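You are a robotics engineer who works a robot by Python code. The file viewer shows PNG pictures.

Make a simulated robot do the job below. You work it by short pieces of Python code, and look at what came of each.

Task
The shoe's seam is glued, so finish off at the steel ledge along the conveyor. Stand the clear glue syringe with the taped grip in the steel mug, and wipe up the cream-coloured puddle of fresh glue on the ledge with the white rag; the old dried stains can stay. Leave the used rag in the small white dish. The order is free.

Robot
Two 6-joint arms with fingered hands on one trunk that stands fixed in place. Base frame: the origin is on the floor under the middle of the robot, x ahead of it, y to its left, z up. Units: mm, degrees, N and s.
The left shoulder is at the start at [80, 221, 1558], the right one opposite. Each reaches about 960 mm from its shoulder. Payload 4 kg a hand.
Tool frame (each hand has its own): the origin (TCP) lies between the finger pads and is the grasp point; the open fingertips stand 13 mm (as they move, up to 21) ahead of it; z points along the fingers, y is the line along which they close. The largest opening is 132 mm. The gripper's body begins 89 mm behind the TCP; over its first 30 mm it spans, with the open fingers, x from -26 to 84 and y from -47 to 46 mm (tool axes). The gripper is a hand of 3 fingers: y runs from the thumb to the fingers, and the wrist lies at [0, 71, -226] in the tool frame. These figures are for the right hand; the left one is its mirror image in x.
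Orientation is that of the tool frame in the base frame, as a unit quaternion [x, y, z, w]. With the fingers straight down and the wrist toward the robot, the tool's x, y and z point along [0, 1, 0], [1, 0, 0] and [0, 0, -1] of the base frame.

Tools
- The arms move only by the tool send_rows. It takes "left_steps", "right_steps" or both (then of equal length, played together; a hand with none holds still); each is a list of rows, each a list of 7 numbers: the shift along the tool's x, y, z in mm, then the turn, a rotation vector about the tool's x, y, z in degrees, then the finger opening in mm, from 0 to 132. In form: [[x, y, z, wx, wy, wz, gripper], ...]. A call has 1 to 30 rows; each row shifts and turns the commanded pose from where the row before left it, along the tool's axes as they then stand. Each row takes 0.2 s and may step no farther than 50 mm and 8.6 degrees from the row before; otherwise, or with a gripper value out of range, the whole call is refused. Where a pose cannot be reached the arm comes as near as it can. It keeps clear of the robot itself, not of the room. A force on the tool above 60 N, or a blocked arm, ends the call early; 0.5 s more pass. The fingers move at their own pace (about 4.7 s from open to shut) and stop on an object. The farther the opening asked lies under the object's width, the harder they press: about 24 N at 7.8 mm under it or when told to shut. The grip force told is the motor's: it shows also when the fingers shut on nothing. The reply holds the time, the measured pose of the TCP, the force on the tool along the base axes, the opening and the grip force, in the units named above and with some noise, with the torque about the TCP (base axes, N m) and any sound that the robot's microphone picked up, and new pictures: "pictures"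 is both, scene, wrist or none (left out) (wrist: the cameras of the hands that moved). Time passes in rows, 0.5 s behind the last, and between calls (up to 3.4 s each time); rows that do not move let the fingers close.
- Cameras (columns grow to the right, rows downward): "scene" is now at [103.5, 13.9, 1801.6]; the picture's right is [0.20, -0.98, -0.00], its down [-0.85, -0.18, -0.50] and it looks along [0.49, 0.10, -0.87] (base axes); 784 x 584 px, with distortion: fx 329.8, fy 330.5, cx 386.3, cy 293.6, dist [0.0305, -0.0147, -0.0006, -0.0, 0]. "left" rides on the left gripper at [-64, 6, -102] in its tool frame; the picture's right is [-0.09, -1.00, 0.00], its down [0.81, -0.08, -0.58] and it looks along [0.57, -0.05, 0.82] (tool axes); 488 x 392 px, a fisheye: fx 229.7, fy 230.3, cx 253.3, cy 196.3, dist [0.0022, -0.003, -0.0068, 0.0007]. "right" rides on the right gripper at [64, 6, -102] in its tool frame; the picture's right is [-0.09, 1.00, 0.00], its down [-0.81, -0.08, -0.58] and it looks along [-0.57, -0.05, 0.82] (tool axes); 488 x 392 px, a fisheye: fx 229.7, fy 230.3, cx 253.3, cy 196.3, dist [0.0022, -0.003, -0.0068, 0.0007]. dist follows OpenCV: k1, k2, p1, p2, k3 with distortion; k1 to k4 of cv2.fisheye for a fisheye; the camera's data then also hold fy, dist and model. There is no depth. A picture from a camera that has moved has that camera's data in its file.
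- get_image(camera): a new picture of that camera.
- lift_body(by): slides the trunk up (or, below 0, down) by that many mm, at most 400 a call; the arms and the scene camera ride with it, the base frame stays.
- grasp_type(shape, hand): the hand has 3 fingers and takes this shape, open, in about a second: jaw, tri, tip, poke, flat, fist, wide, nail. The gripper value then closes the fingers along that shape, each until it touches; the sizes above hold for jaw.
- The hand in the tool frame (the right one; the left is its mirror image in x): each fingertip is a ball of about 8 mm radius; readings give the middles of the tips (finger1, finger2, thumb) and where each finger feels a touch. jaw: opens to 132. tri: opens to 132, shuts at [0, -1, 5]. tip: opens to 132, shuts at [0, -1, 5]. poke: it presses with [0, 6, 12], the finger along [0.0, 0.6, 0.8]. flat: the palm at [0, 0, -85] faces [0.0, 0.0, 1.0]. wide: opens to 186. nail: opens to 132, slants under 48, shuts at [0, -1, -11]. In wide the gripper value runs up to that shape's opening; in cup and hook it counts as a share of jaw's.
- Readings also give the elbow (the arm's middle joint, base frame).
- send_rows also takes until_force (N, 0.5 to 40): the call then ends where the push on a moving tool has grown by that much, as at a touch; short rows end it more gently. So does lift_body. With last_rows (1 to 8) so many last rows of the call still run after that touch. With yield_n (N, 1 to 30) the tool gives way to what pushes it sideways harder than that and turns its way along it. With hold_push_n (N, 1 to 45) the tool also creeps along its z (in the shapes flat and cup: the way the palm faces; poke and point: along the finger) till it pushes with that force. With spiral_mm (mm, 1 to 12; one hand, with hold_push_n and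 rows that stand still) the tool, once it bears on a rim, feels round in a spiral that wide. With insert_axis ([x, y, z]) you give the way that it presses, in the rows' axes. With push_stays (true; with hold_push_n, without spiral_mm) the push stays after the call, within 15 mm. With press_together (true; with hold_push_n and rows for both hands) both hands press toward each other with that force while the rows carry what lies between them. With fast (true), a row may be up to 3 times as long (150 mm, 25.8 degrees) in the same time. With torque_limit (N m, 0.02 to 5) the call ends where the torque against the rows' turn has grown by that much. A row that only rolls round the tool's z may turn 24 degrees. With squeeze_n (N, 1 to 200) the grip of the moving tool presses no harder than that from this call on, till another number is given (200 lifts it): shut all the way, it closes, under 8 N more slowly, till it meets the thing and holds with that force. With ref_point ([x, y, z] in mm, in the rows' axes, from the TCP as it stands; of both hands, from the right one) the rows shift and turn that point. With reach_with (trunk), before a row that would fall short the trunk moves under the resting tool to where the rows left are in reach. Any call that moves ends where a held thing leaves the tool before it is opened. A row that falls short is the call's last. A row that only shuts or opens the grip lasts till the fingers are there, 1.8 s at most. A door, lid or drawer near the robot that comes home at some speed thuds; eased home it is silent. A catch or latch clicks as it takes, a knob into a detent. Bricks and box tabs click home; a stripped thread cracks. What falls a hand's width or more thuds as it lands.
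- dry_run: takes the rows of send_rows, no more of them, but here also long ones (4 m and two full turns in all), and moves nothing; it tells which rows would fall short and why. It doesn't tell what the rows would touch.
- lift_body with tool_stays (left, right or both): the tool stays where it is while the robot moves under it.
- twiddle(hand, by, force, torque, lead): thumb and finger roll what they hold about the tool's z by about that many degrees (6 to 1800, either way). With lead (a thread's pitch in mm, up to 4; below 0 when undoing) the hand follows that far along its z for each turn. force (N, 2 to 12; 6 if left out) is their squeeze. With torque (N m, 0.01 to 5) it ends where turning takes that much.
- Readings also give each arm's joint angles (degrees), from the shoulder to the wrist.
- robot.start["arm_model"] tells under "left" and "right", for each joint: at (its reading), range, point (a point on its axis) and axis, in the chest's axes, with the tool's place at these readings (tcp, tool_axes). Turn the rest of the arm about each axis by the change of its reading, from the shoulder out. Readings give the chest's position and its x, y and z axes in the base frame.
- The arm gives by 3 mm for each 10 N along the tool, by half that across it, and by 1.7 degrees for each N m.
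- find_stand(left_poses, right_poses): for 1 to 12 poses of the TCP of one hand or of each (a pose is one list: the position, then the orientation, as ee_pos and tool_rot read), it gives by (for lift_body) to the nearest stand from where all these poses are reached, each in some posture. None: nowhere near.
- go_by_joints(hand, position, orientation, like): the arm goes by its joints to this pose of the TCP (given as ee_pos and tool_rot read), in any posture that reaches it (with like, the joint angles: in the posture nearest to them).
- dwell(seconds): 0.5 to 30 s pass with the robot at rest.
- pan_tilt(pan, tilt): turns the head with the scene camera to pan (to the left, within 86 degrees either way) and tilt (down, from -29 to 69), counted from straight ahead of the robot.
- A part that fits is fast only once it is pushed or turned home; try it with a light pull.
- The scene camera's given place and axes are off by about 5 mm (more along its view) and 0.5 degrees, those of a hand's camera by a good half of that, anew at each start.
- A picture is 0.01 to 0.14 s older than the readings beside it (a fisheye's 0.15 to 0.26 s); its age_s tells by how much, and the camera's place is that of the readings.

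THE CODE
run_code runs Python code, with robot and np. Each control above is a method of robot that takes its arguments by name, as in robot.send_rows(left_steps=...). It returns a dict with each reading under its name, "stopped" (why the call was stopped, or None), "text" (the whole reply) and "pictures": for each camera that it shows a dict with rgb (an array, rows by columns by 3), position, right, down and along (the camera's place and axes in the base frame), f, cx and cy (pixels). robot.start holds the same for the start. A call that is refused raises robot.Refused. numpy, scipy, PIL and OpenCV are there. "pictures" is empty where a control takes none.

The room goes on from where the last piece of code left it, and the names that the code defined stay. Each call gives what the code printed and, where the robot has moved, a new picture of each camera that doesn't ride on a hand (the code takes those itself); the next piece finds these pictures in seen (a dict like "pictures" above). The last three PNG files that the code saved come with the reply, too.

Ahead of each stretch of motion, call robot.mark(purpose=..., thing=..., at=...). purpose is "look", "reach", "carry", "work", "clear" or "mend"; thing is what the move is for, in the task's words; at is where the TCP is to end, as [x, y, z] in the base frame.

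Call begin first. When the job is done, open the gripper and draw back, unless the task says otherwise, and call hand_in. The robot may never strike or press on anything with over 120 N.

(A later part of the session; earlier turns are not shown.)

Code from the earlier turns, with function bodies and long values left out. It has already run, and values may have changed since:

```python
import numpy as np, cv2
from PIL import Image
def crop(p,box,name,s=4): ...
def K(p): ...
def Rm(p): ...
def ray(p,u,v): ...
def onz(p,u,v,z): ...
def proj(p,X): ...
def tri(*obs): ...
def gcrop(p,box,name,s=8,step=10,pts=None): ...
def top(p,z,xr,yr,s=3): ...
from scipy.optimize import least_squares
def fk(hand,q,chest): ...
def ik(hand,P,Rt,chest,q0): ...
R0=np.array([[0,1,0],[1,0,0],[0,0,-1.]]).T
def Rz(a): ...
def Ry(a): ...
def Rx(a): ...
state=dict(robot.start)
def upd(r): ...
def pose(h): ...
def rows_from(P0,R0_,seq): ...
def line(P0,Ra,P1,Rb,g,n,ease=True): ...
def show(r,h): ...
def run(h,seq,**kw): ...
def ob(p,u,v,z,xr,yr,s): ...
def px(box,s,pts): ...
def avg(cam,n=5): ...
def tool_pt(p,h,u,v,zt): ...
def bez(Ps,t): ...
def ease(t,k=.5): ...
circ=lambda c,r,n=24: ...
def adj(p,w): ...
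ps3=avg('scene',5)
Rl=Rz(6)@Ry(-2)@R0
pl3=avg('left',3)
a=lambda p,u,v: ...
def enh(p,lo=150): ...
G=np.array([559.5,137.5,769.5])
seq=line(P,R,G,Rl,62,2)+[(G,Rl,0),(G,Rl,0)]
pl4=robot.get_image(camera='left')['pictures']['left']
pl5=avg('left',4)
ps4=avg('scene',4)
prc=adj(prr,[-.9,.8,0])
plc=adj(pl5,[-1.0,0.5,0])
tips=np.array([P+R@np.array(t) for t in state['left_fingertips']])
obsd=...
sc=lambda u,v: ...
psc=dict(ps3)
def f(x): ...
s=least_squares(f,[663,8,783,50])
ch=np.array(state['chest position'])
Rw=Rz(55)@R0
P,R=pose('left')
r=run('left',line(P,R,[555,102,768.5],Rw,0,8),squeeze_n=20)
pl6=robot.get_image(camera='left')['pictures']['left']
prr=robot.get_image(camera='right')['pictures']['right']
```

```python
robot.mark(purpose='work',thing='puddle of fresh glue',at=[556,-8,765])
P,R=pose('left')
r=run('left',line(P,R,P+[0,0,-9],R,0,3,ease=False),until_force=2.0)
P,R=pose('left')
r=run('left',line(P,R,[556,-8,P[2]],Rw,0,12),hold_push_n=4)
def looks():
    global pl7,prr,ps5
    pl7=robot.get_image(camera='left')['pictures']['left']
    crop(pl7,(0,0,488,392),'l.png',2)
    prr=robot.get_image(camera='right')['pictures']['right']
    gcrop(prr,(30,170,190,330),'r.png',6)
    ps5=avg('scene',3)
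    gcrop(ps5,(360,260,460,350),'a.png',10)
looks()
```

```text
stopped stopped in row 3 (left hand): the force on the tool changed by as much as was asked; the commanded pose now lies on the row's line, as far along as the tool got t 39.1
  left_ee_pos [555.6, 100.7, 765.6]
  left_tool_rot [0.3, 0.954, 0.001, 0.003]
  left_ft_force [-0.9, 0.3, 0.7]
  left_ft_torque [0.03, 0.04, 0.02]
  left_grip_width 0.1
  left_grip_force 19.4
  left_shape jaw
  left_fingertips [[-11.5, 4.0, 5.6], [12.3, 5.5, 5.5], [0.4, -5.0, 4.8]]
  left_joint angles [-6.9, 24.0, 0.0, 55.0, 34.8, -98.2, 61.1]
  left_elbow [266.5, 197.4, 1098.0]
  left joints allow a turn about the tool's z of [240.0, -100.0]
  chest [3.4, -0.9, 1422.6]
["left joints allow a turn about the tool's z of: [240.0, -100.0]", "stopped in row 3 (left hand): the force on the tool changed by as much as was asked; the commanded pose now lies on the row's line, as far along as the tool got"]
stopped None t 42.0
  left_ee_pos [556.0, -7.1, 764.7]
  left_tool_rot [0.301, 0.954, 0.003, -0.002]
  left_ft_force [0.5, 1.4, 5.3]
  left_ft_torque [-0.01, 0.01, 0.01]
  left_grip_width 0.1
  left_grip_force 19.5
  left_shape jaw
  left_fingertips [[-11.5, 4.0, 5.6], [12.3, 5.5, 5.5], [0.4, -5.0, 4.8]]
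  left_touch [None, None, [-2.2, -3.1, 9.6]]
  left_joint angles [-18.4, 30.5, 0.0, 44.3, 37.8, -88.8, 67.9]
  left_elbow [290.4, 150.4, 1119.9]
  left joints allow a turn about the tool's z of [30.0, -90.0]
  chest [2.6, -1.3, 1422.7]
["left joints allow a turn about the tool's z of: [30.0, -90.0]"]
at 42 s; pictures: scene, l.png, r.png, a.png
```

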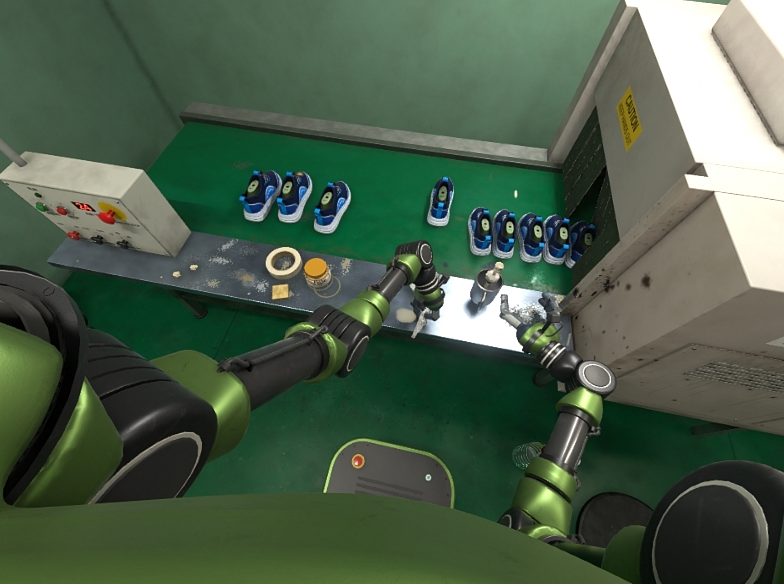

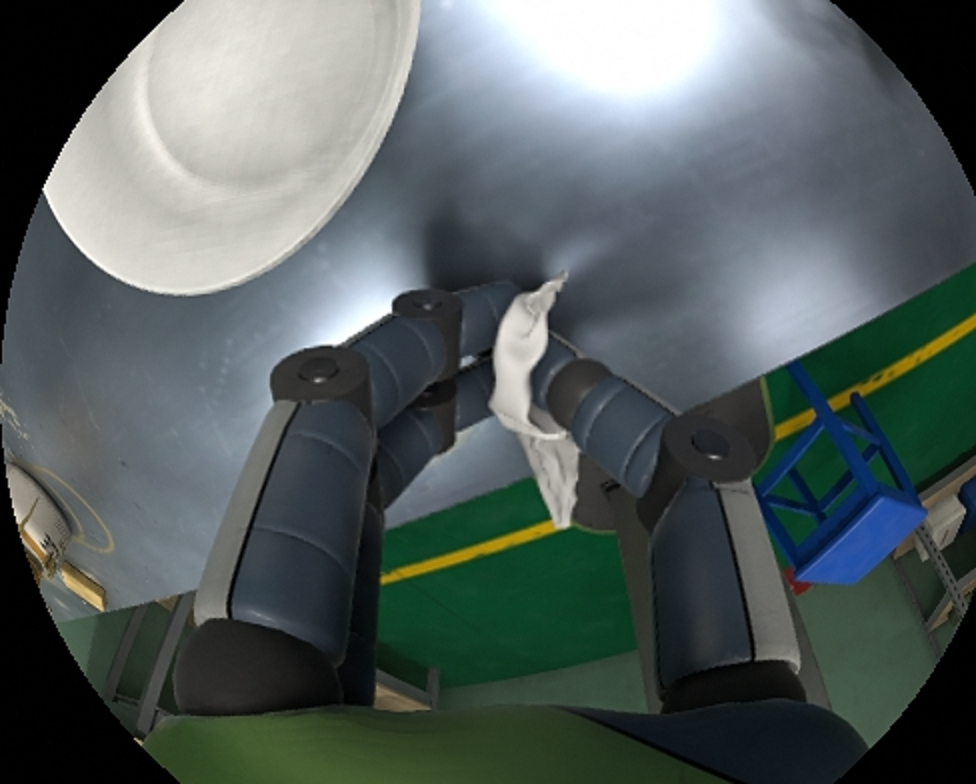

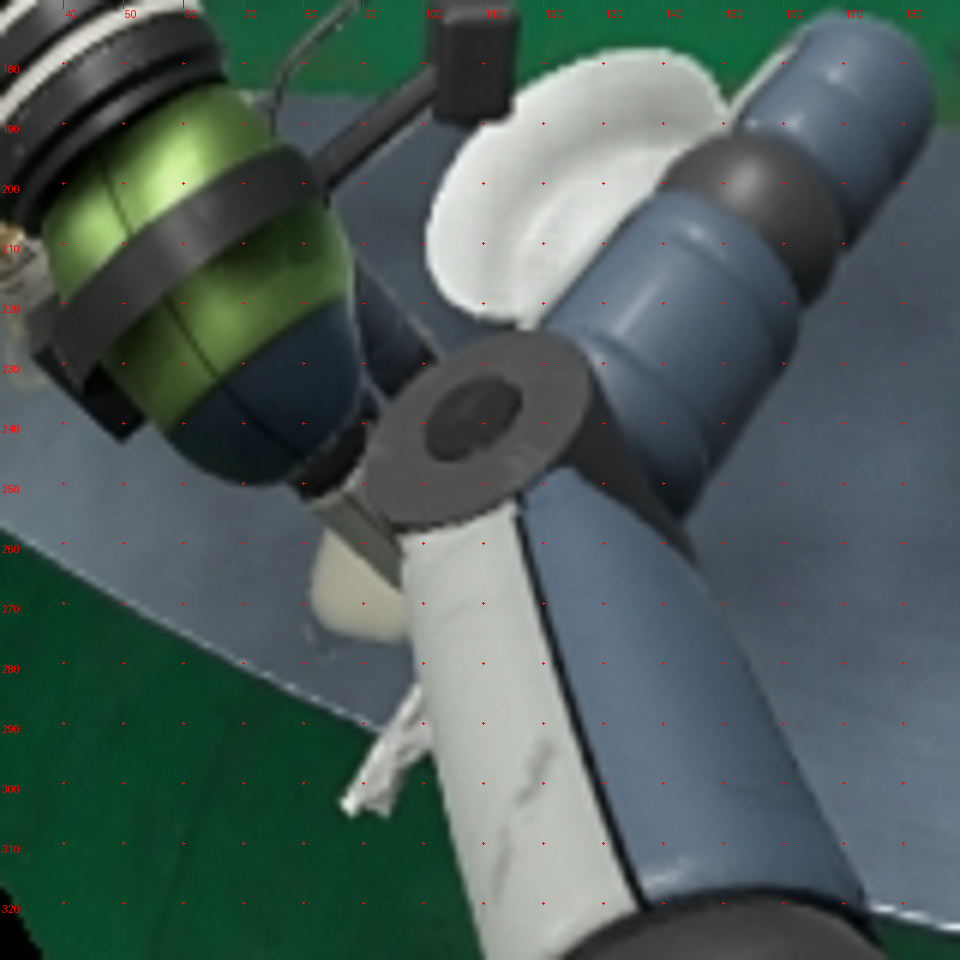

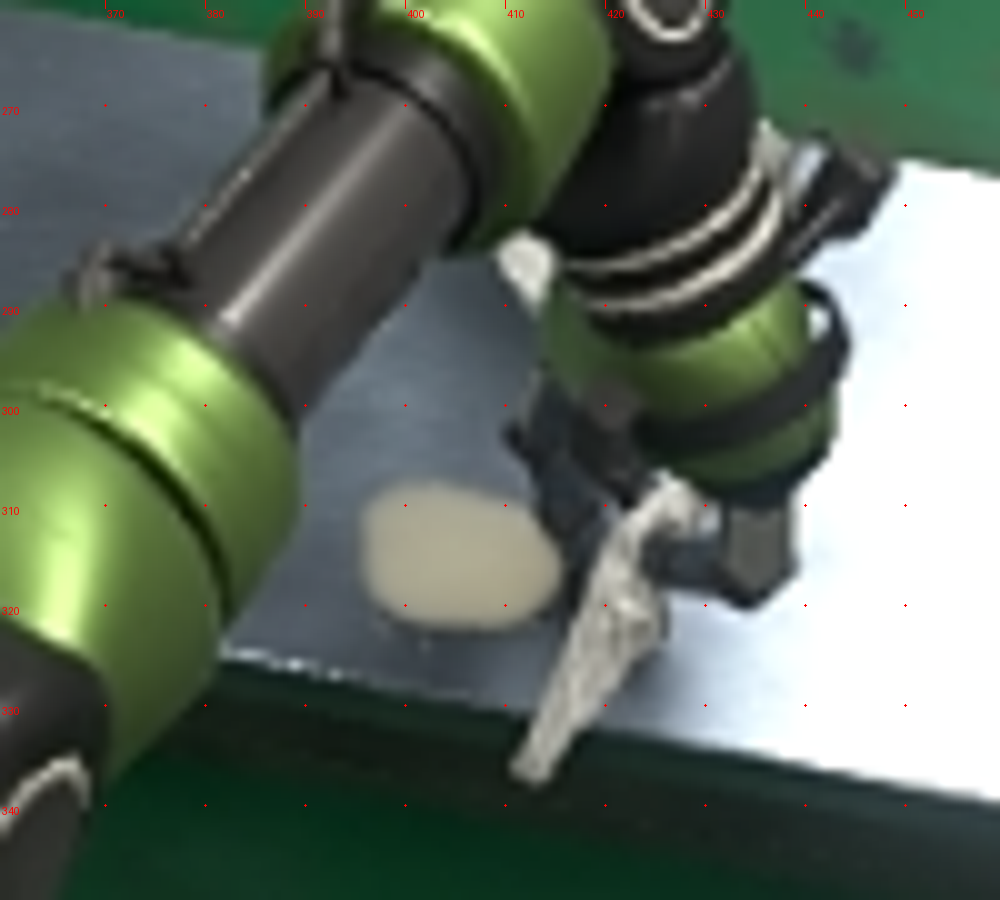

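```python
def sctop(p):
    q=dict(p);q['position']=p['position']+[-8.5,-2,0];return top(q,750,(480,620),(-50,150),4)
hist=[sctop(ps3),sctop(ps5)]
robot.mark(purpose='work',thing='puddle of fresh glue',at=[550,102,765])
P,R=pose('left')
r=run('left',[(bez([P,[546,15,P[2]],[546,70,P[2]],[550,104,P[2]]],ease(i/12)),Rw,0) for i in range(1,13)],hold_push_n=4)
looks();hist.append(sctop(ps5))
def sheet(ims,name,c=2):
    w,h=ims[0].size;W=Image.new('RGB',(w*c,h*((len(ims)+c-1)//c)))
    for i,im in enumerate(ims): W.paste(im,((i%c)*w,(i//c)*h))
    W.save(name)
sheet(hist+[top(adj(pl7,[-1,.5,0]),751,(480,620),(-50,150),4)],'a.png')
```

```text
stopped None t 45.3
  left_ee_pos [549.9, 102.7, 765.2]
  left_tool_rot [0.301, 0.954, -0.002, -0.001]
  left_ft_force [-0.3, -1.5, 3.3]
  left_ft_torque [-0.01, 0.01, -0.02]
  left_grip_width 0.1
  left_grip_force 19.9
  left_shape jaw
  left_fingertips [[-11.5, 4.0, 5.6], [12.3, 5.5, 5.5], [0.4, -5.0, 4.8]]
  left_joint angles [-6.6, 23.5, 0.0, 55.6, 35.2, -99.0, 60.9]
  left_elbow [260.4, 200.6, 1094.3]
  left joints allow a turn about the tool's z of [240.0, -100.0]
  chest [2.5, -1.1, 1422.7]
["left joints allow a turn about the tool's z of: [240.0, -100.0]"]
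at 45 s; pictures: scene, l.png, r.png, a.png
```

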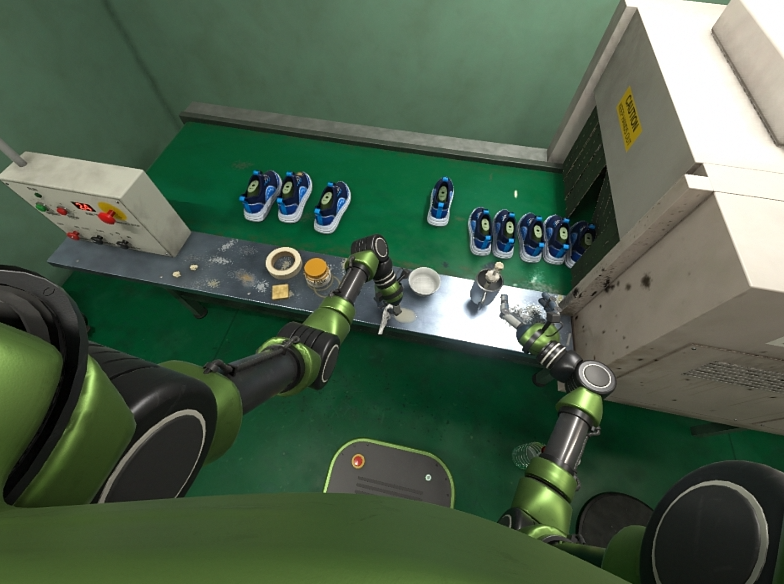

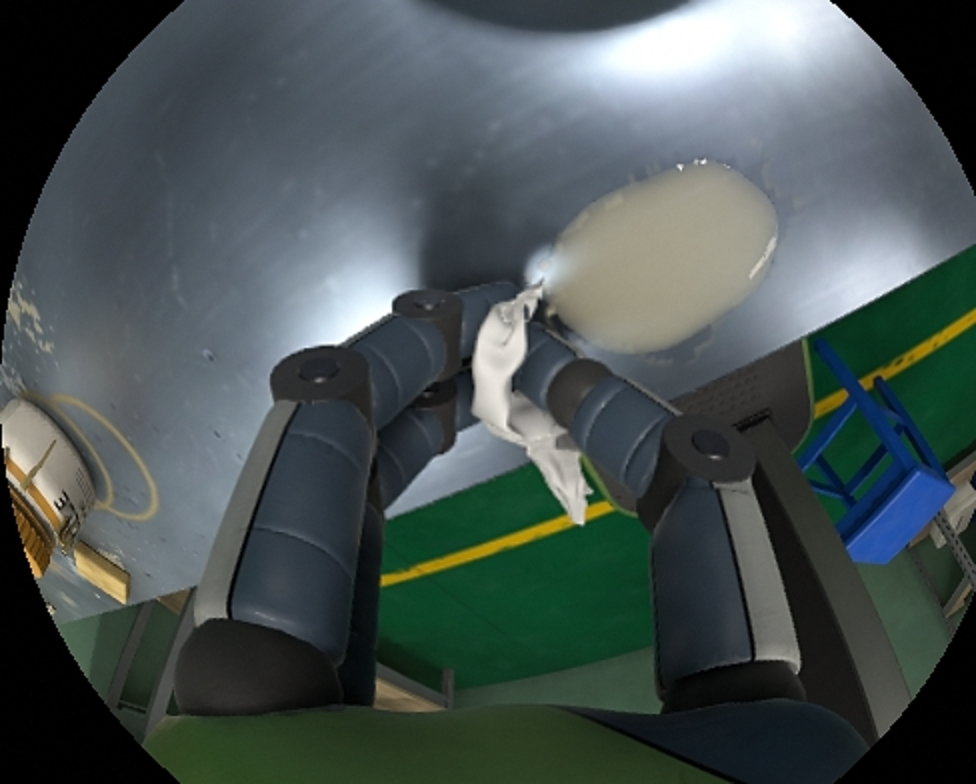

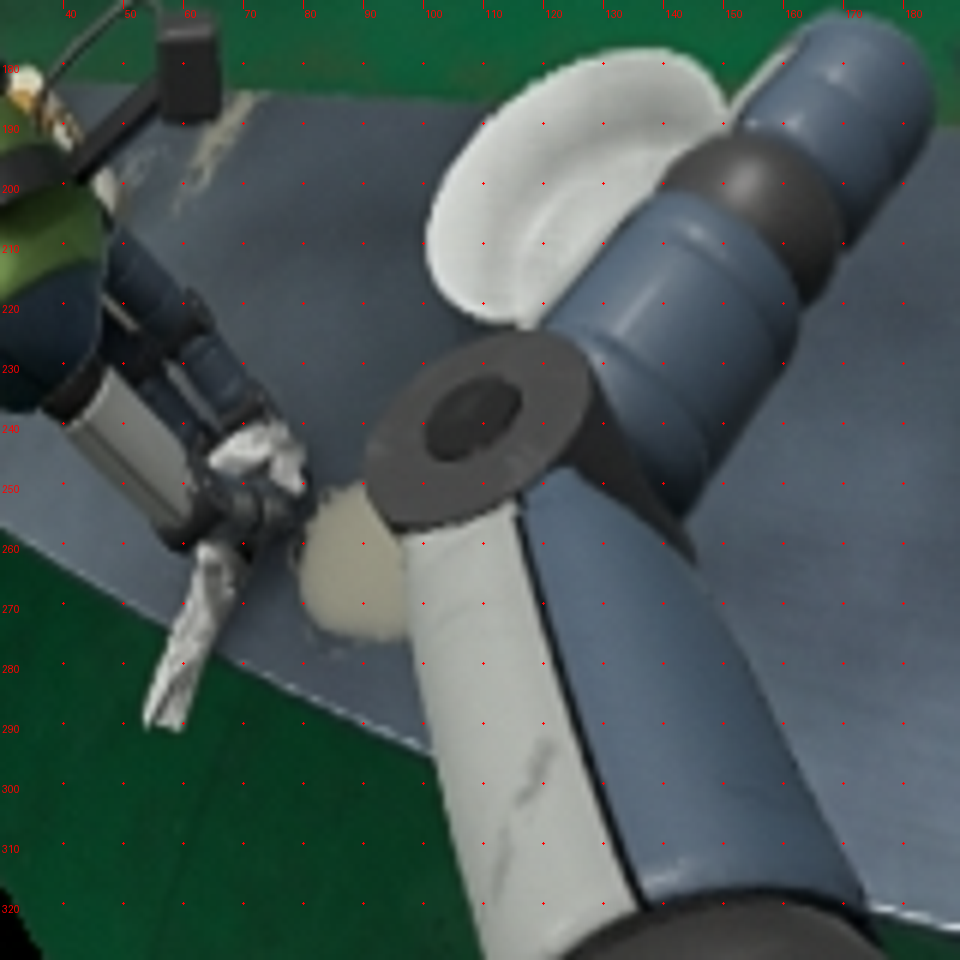

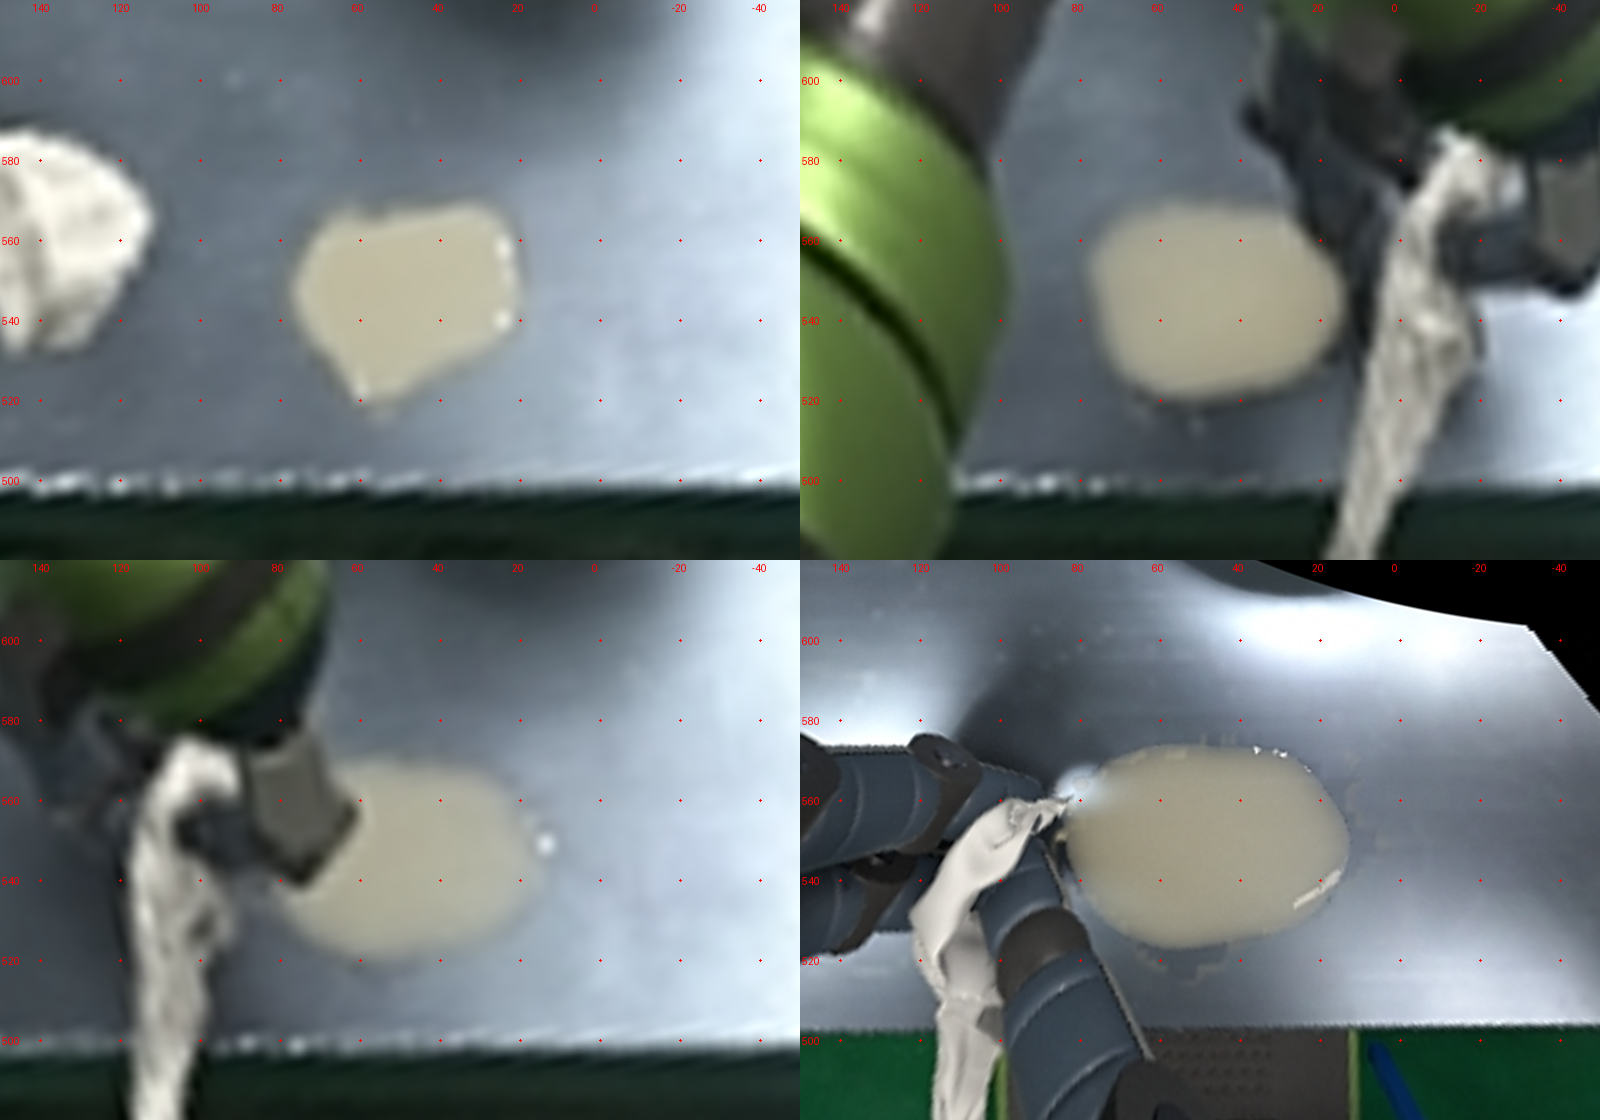

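```python
robot.mark(purpose='work',thing='puddle of fresh glue',at=[554,98,765])
P,R=pose('left');z=P[2]
seq=[(bez([P,[562,85,z],[562,40,z],[556,18,z]],ease(i/15,.3)),Rw,0) for i in range(1,16)]
seq+=[(bez([[556,18,z],[548,35,z],[548,80,z],[554,98,z]],ease(i/15,.3)),Rw,0) for i in range(1,16)]
lt=[top(adj(pl6,[-1,.5,0]),751,(480,620),(-50,150),4),top(adj(pl7,[-1,.5,0]),751,(480,620),(-50,150),4)]
r=run('left',seq,hold_push_n=5)
looks();hist.append(sctop(ps5));lt.append(top(adj(pl7,[-1,.5,0]),751,(480,620),(-50,150),4))
sheet(hist[-2:]+lt[-2:],'a.png')
```

```text
stopped None t 51.8
  left_ee_pos [554.0, 97.5, 764.8]
  left_tool_rot [0.301, 0.954, -0.002, 0.002]
  left_ft_force [-0.9, -1.2, 3.6]
  left_ft_torque [0.02, 0.03, -0.01]
  left_grip_width 0.1
  left_grip_force 20.0
  left_shape jaw
  left_fingertips [[-11.5, 4.0, 5.6], [12.3, 5.5, 5.5], [0.4, -5.0, 4.8]]
  left_touch [None, [11.4, 1.6, 12.2], [1.0, -3.1, 9.6]]
  left_joint angles [-7.1, 24.1, 0.0, 54.6, 35.2, -98.1, 60.9]
  left_elbow [265.2, 199.4, 1093.9]
  left joints allow a turn about the tool's z of [240.0, -100.0]
  chest [2.4, -1.2, 1422.7]
["left joints allow a turn about the tool's z of: [240.0, -100.0]"]
at 52 s; pictures: scene, l.png, r.png, a.png
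```

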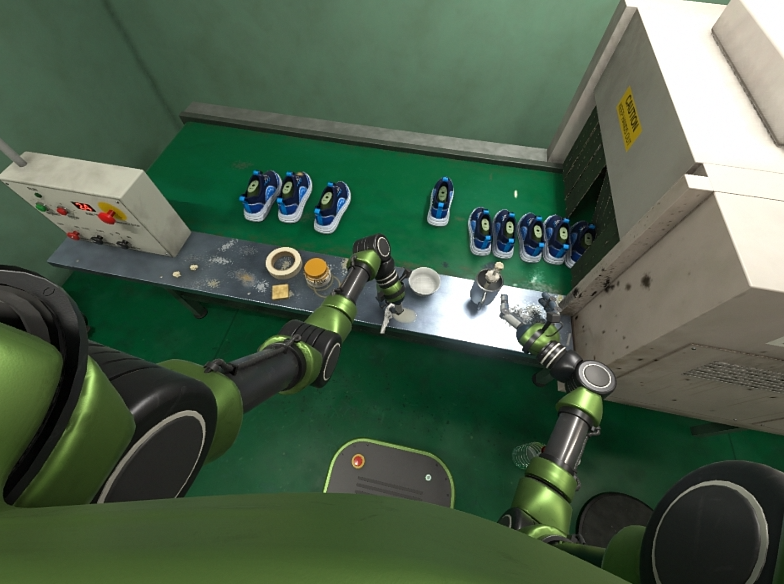

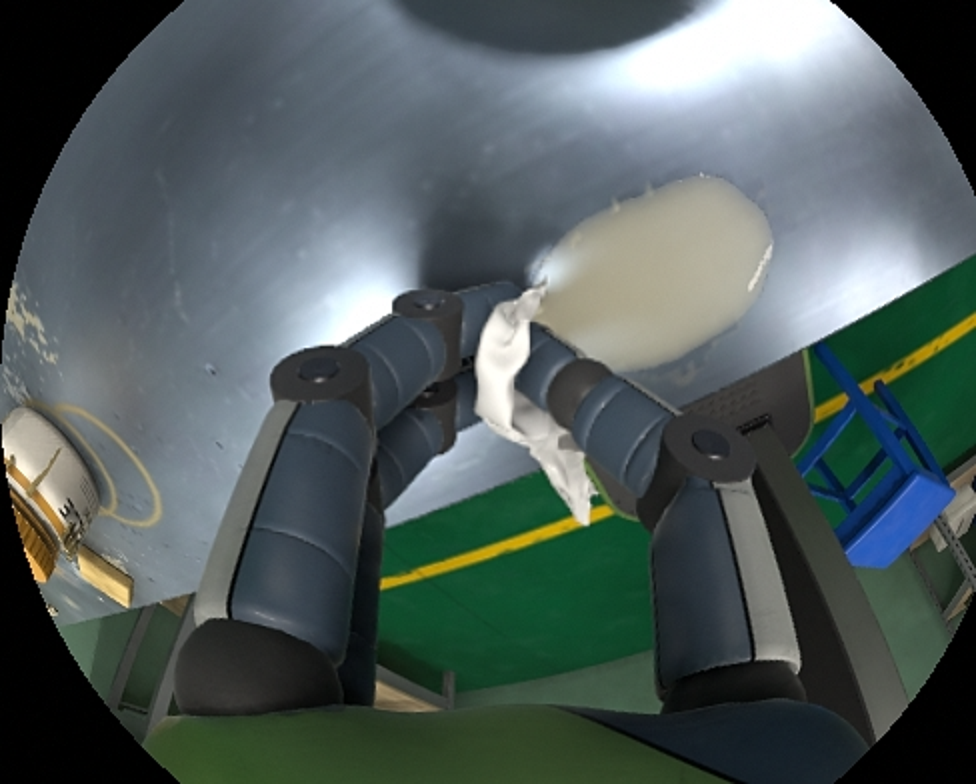

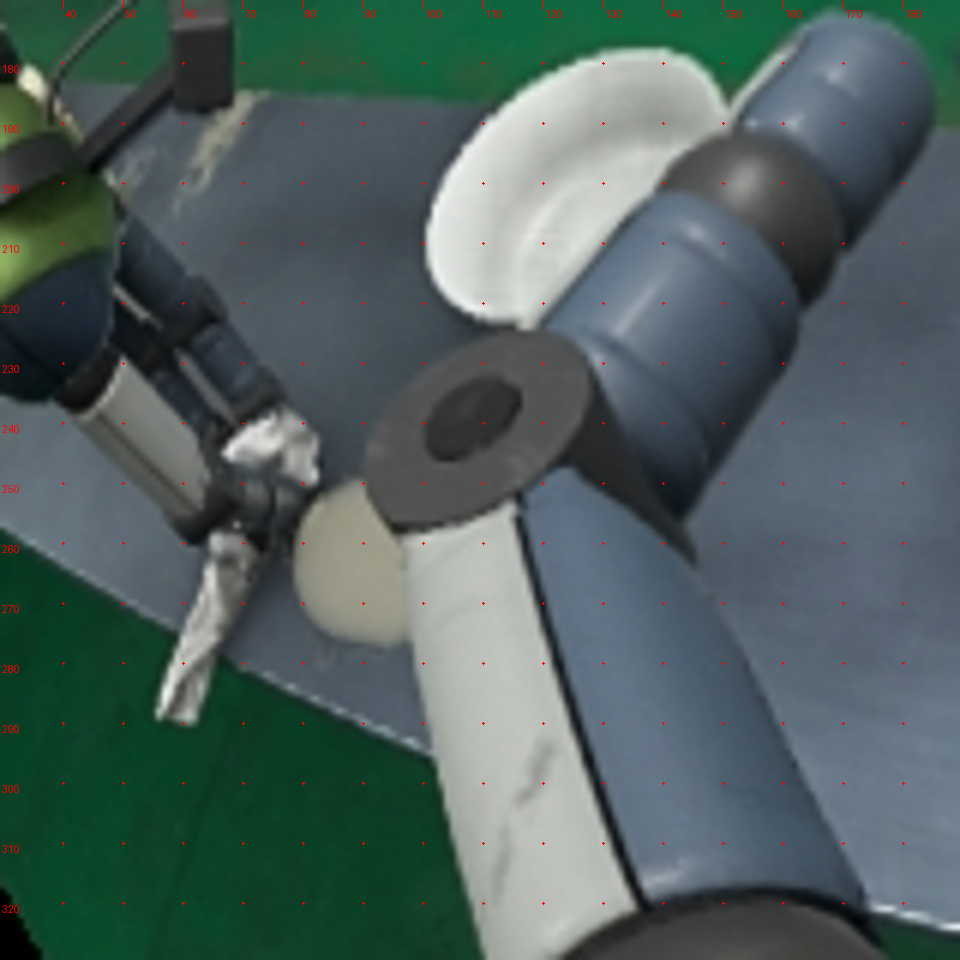

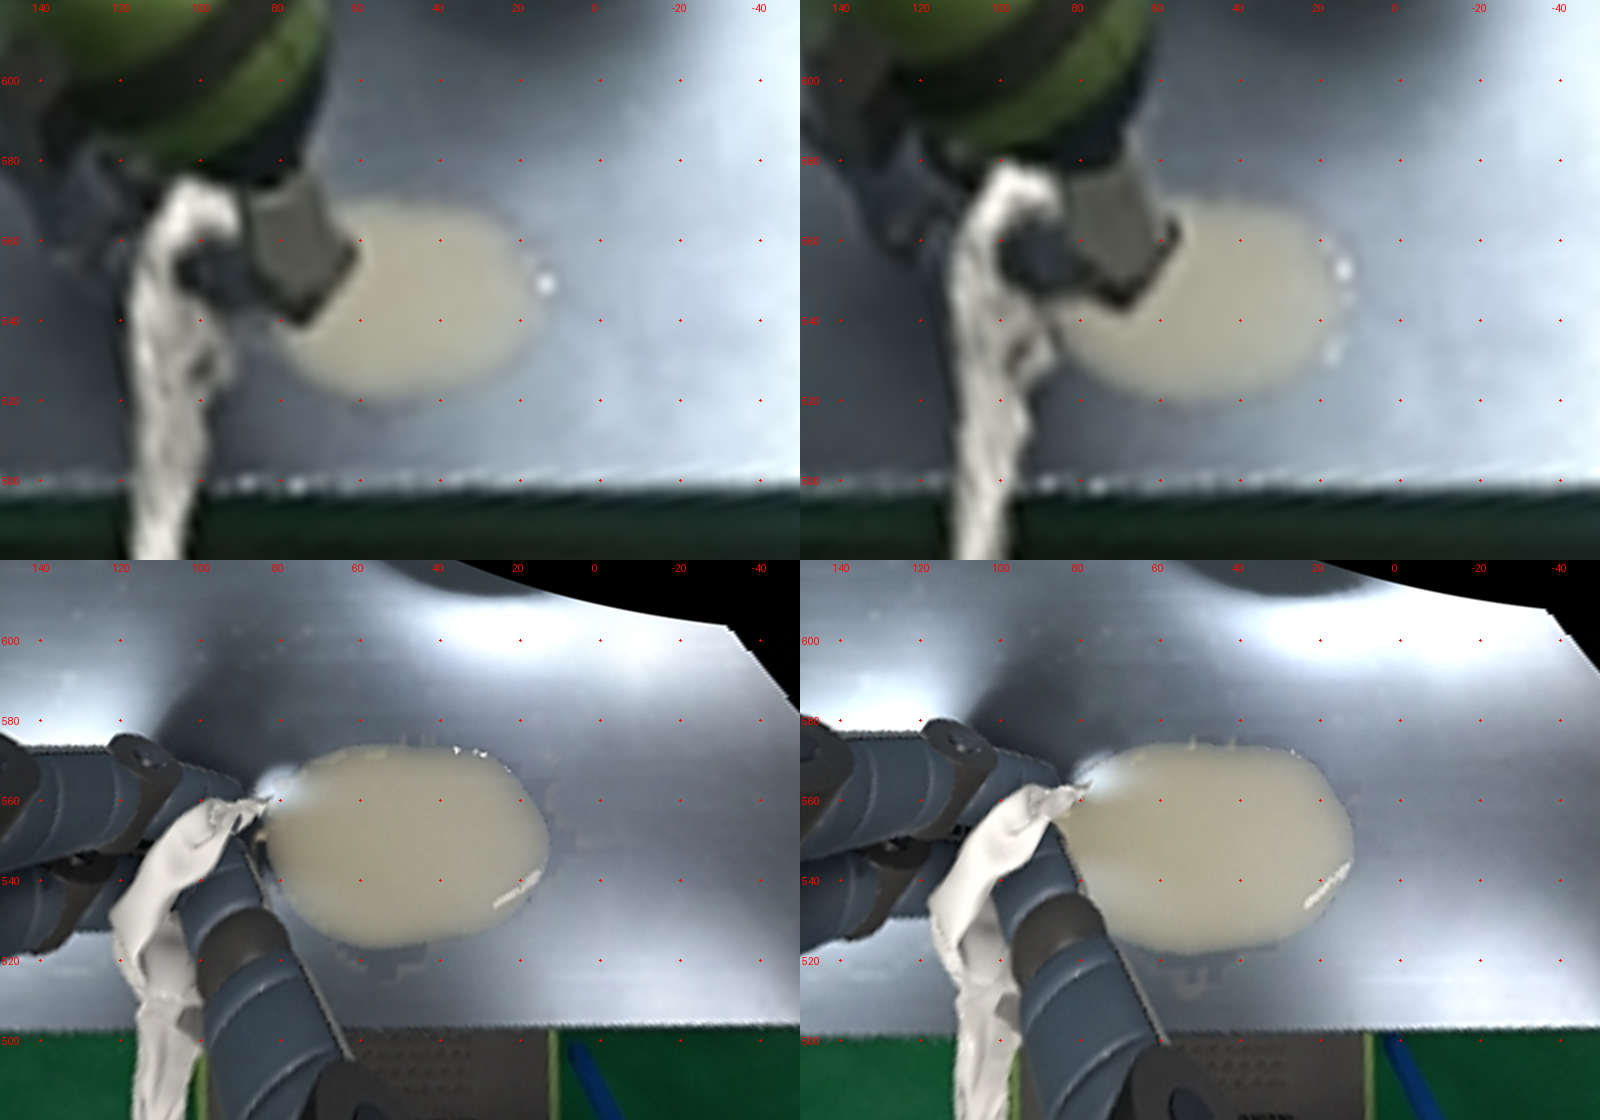

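```python
robot.mark(purpose='mend',thing='white rag',at=[550,52,792])
P,R=pose('left');Rw2=Rz(35)@R0
A=np.array([550,52,769.5])
seq=line(P,R,A,Rw2,0,6)+[(A,Rw2,56)]+line(A,Rw2,A+[0,0,23],Rw2,56,3)
r=run('left',seq)
looks()
```

```text
stopped None t 55.5
  left_ee_pos [549.6, 52.9, 789.9]
  left_tool_rot [0.46, 0.888, 0.002, -0.001]
  left_ft_force [-0.2, 1.5, 0.1]
  left_ft_torque [0.0, -0.03, 0.0]
  left_grip_width 56.0
  left_grip_force 0.2
  left_shape jaw
  left_fingertips [[-11.3, 35.6, 5.2], [12.2, 35.7, 6.2], [0.0, -38.0, 3.4]]
  left_joint angles [-13.7, 27.7, 0.0, 53.3, 30.2, -107.2, 51.2]
  left_elbow [279.9, 171.4, 1107.5]
  left joints allow a turn about the tool's z of [40.0, -120.0]
  chest [3.1, -1.1, 1422.7]
["left joints allow a turn about the tool's z of: [40.0, -120.0]"]
at 55 s; pictures: scene, l.png, r.png, a.png
```

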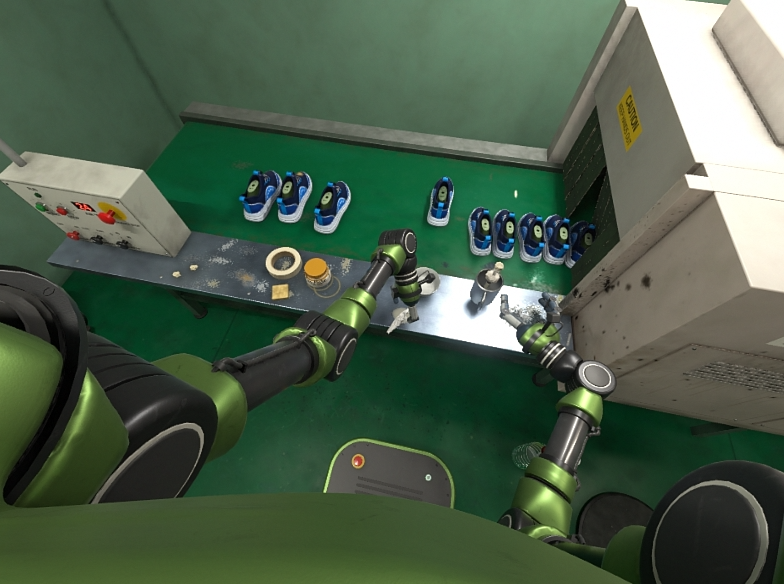

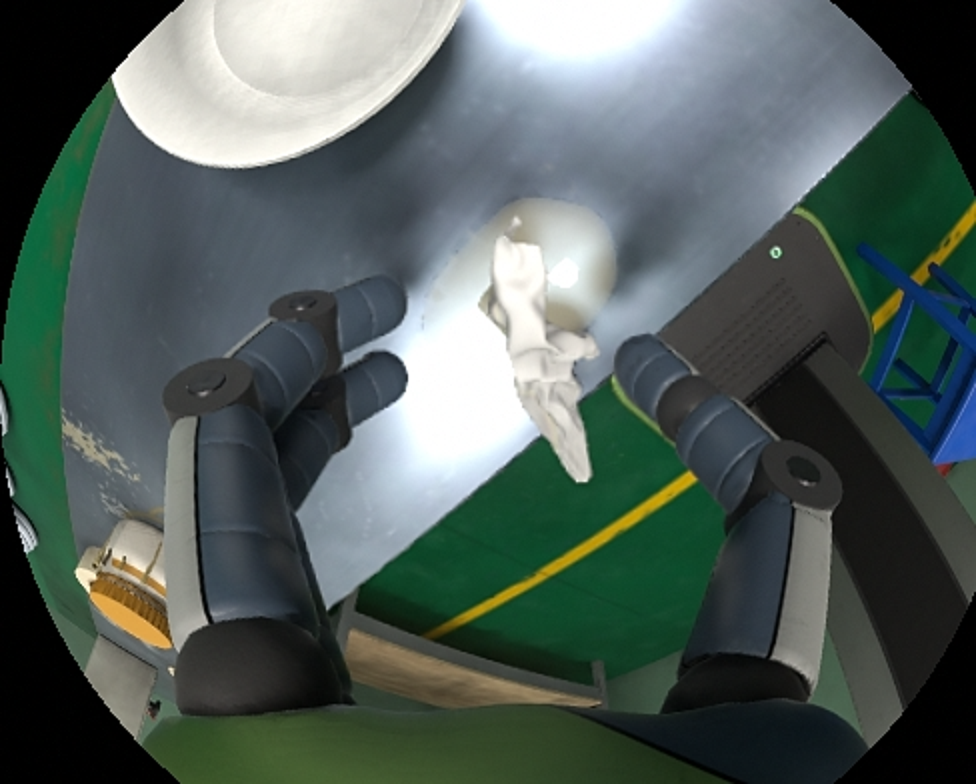

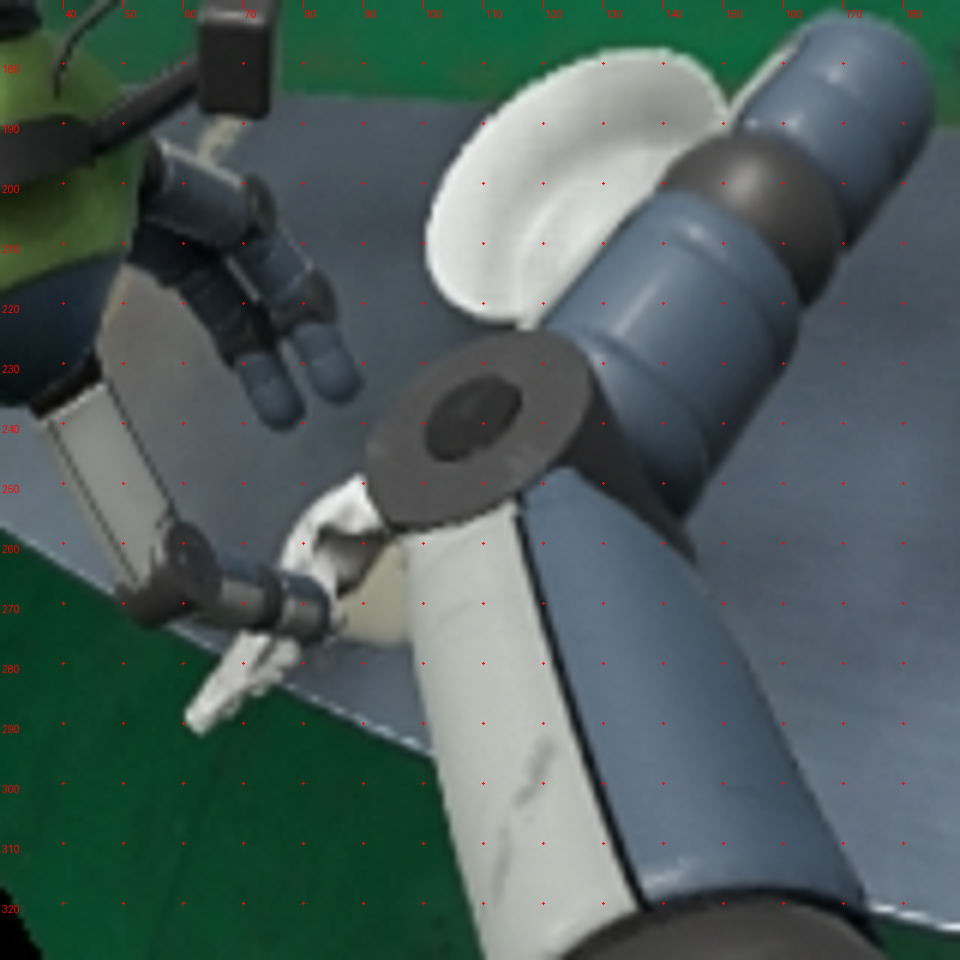

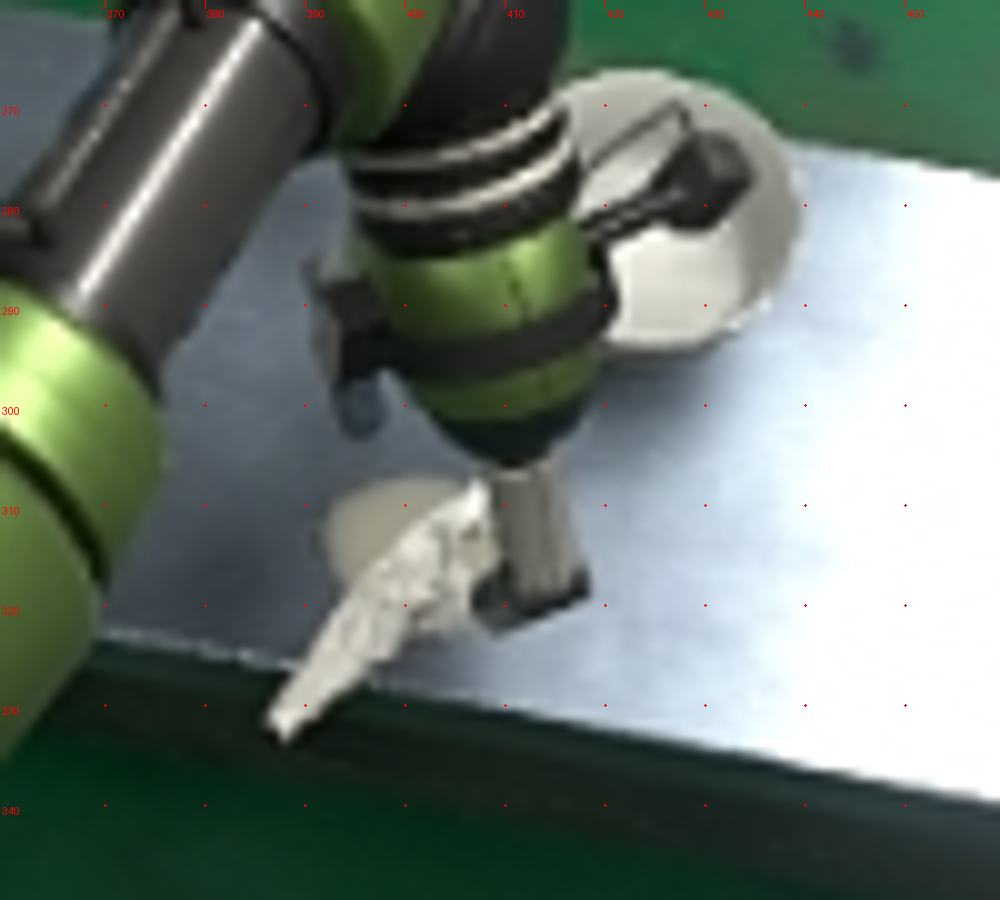

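```python
pl8=adj(avg('left',4),[-1,.5,0]);ps6=avg('scene',4);prc=adj(avg('right',4),[-.9,.8,0])
gcrop(pl8,(200,85,330,255),'l.png',7)
def sc_c(p):
    q=dict(p);q['position']=p['position']+[-8.5,-2,0];return q
sheet([top(pl8,752,(470,600),(0,130),6),top(pl8,772,(470,600),(0,130),6),top(sc_c(ps6),765,(470,600),(0,130),6),top(prc,765,(470,600),(0,130),6)],'a.png')
```

```text
at 55 s; pictures: l.png, a.png
```

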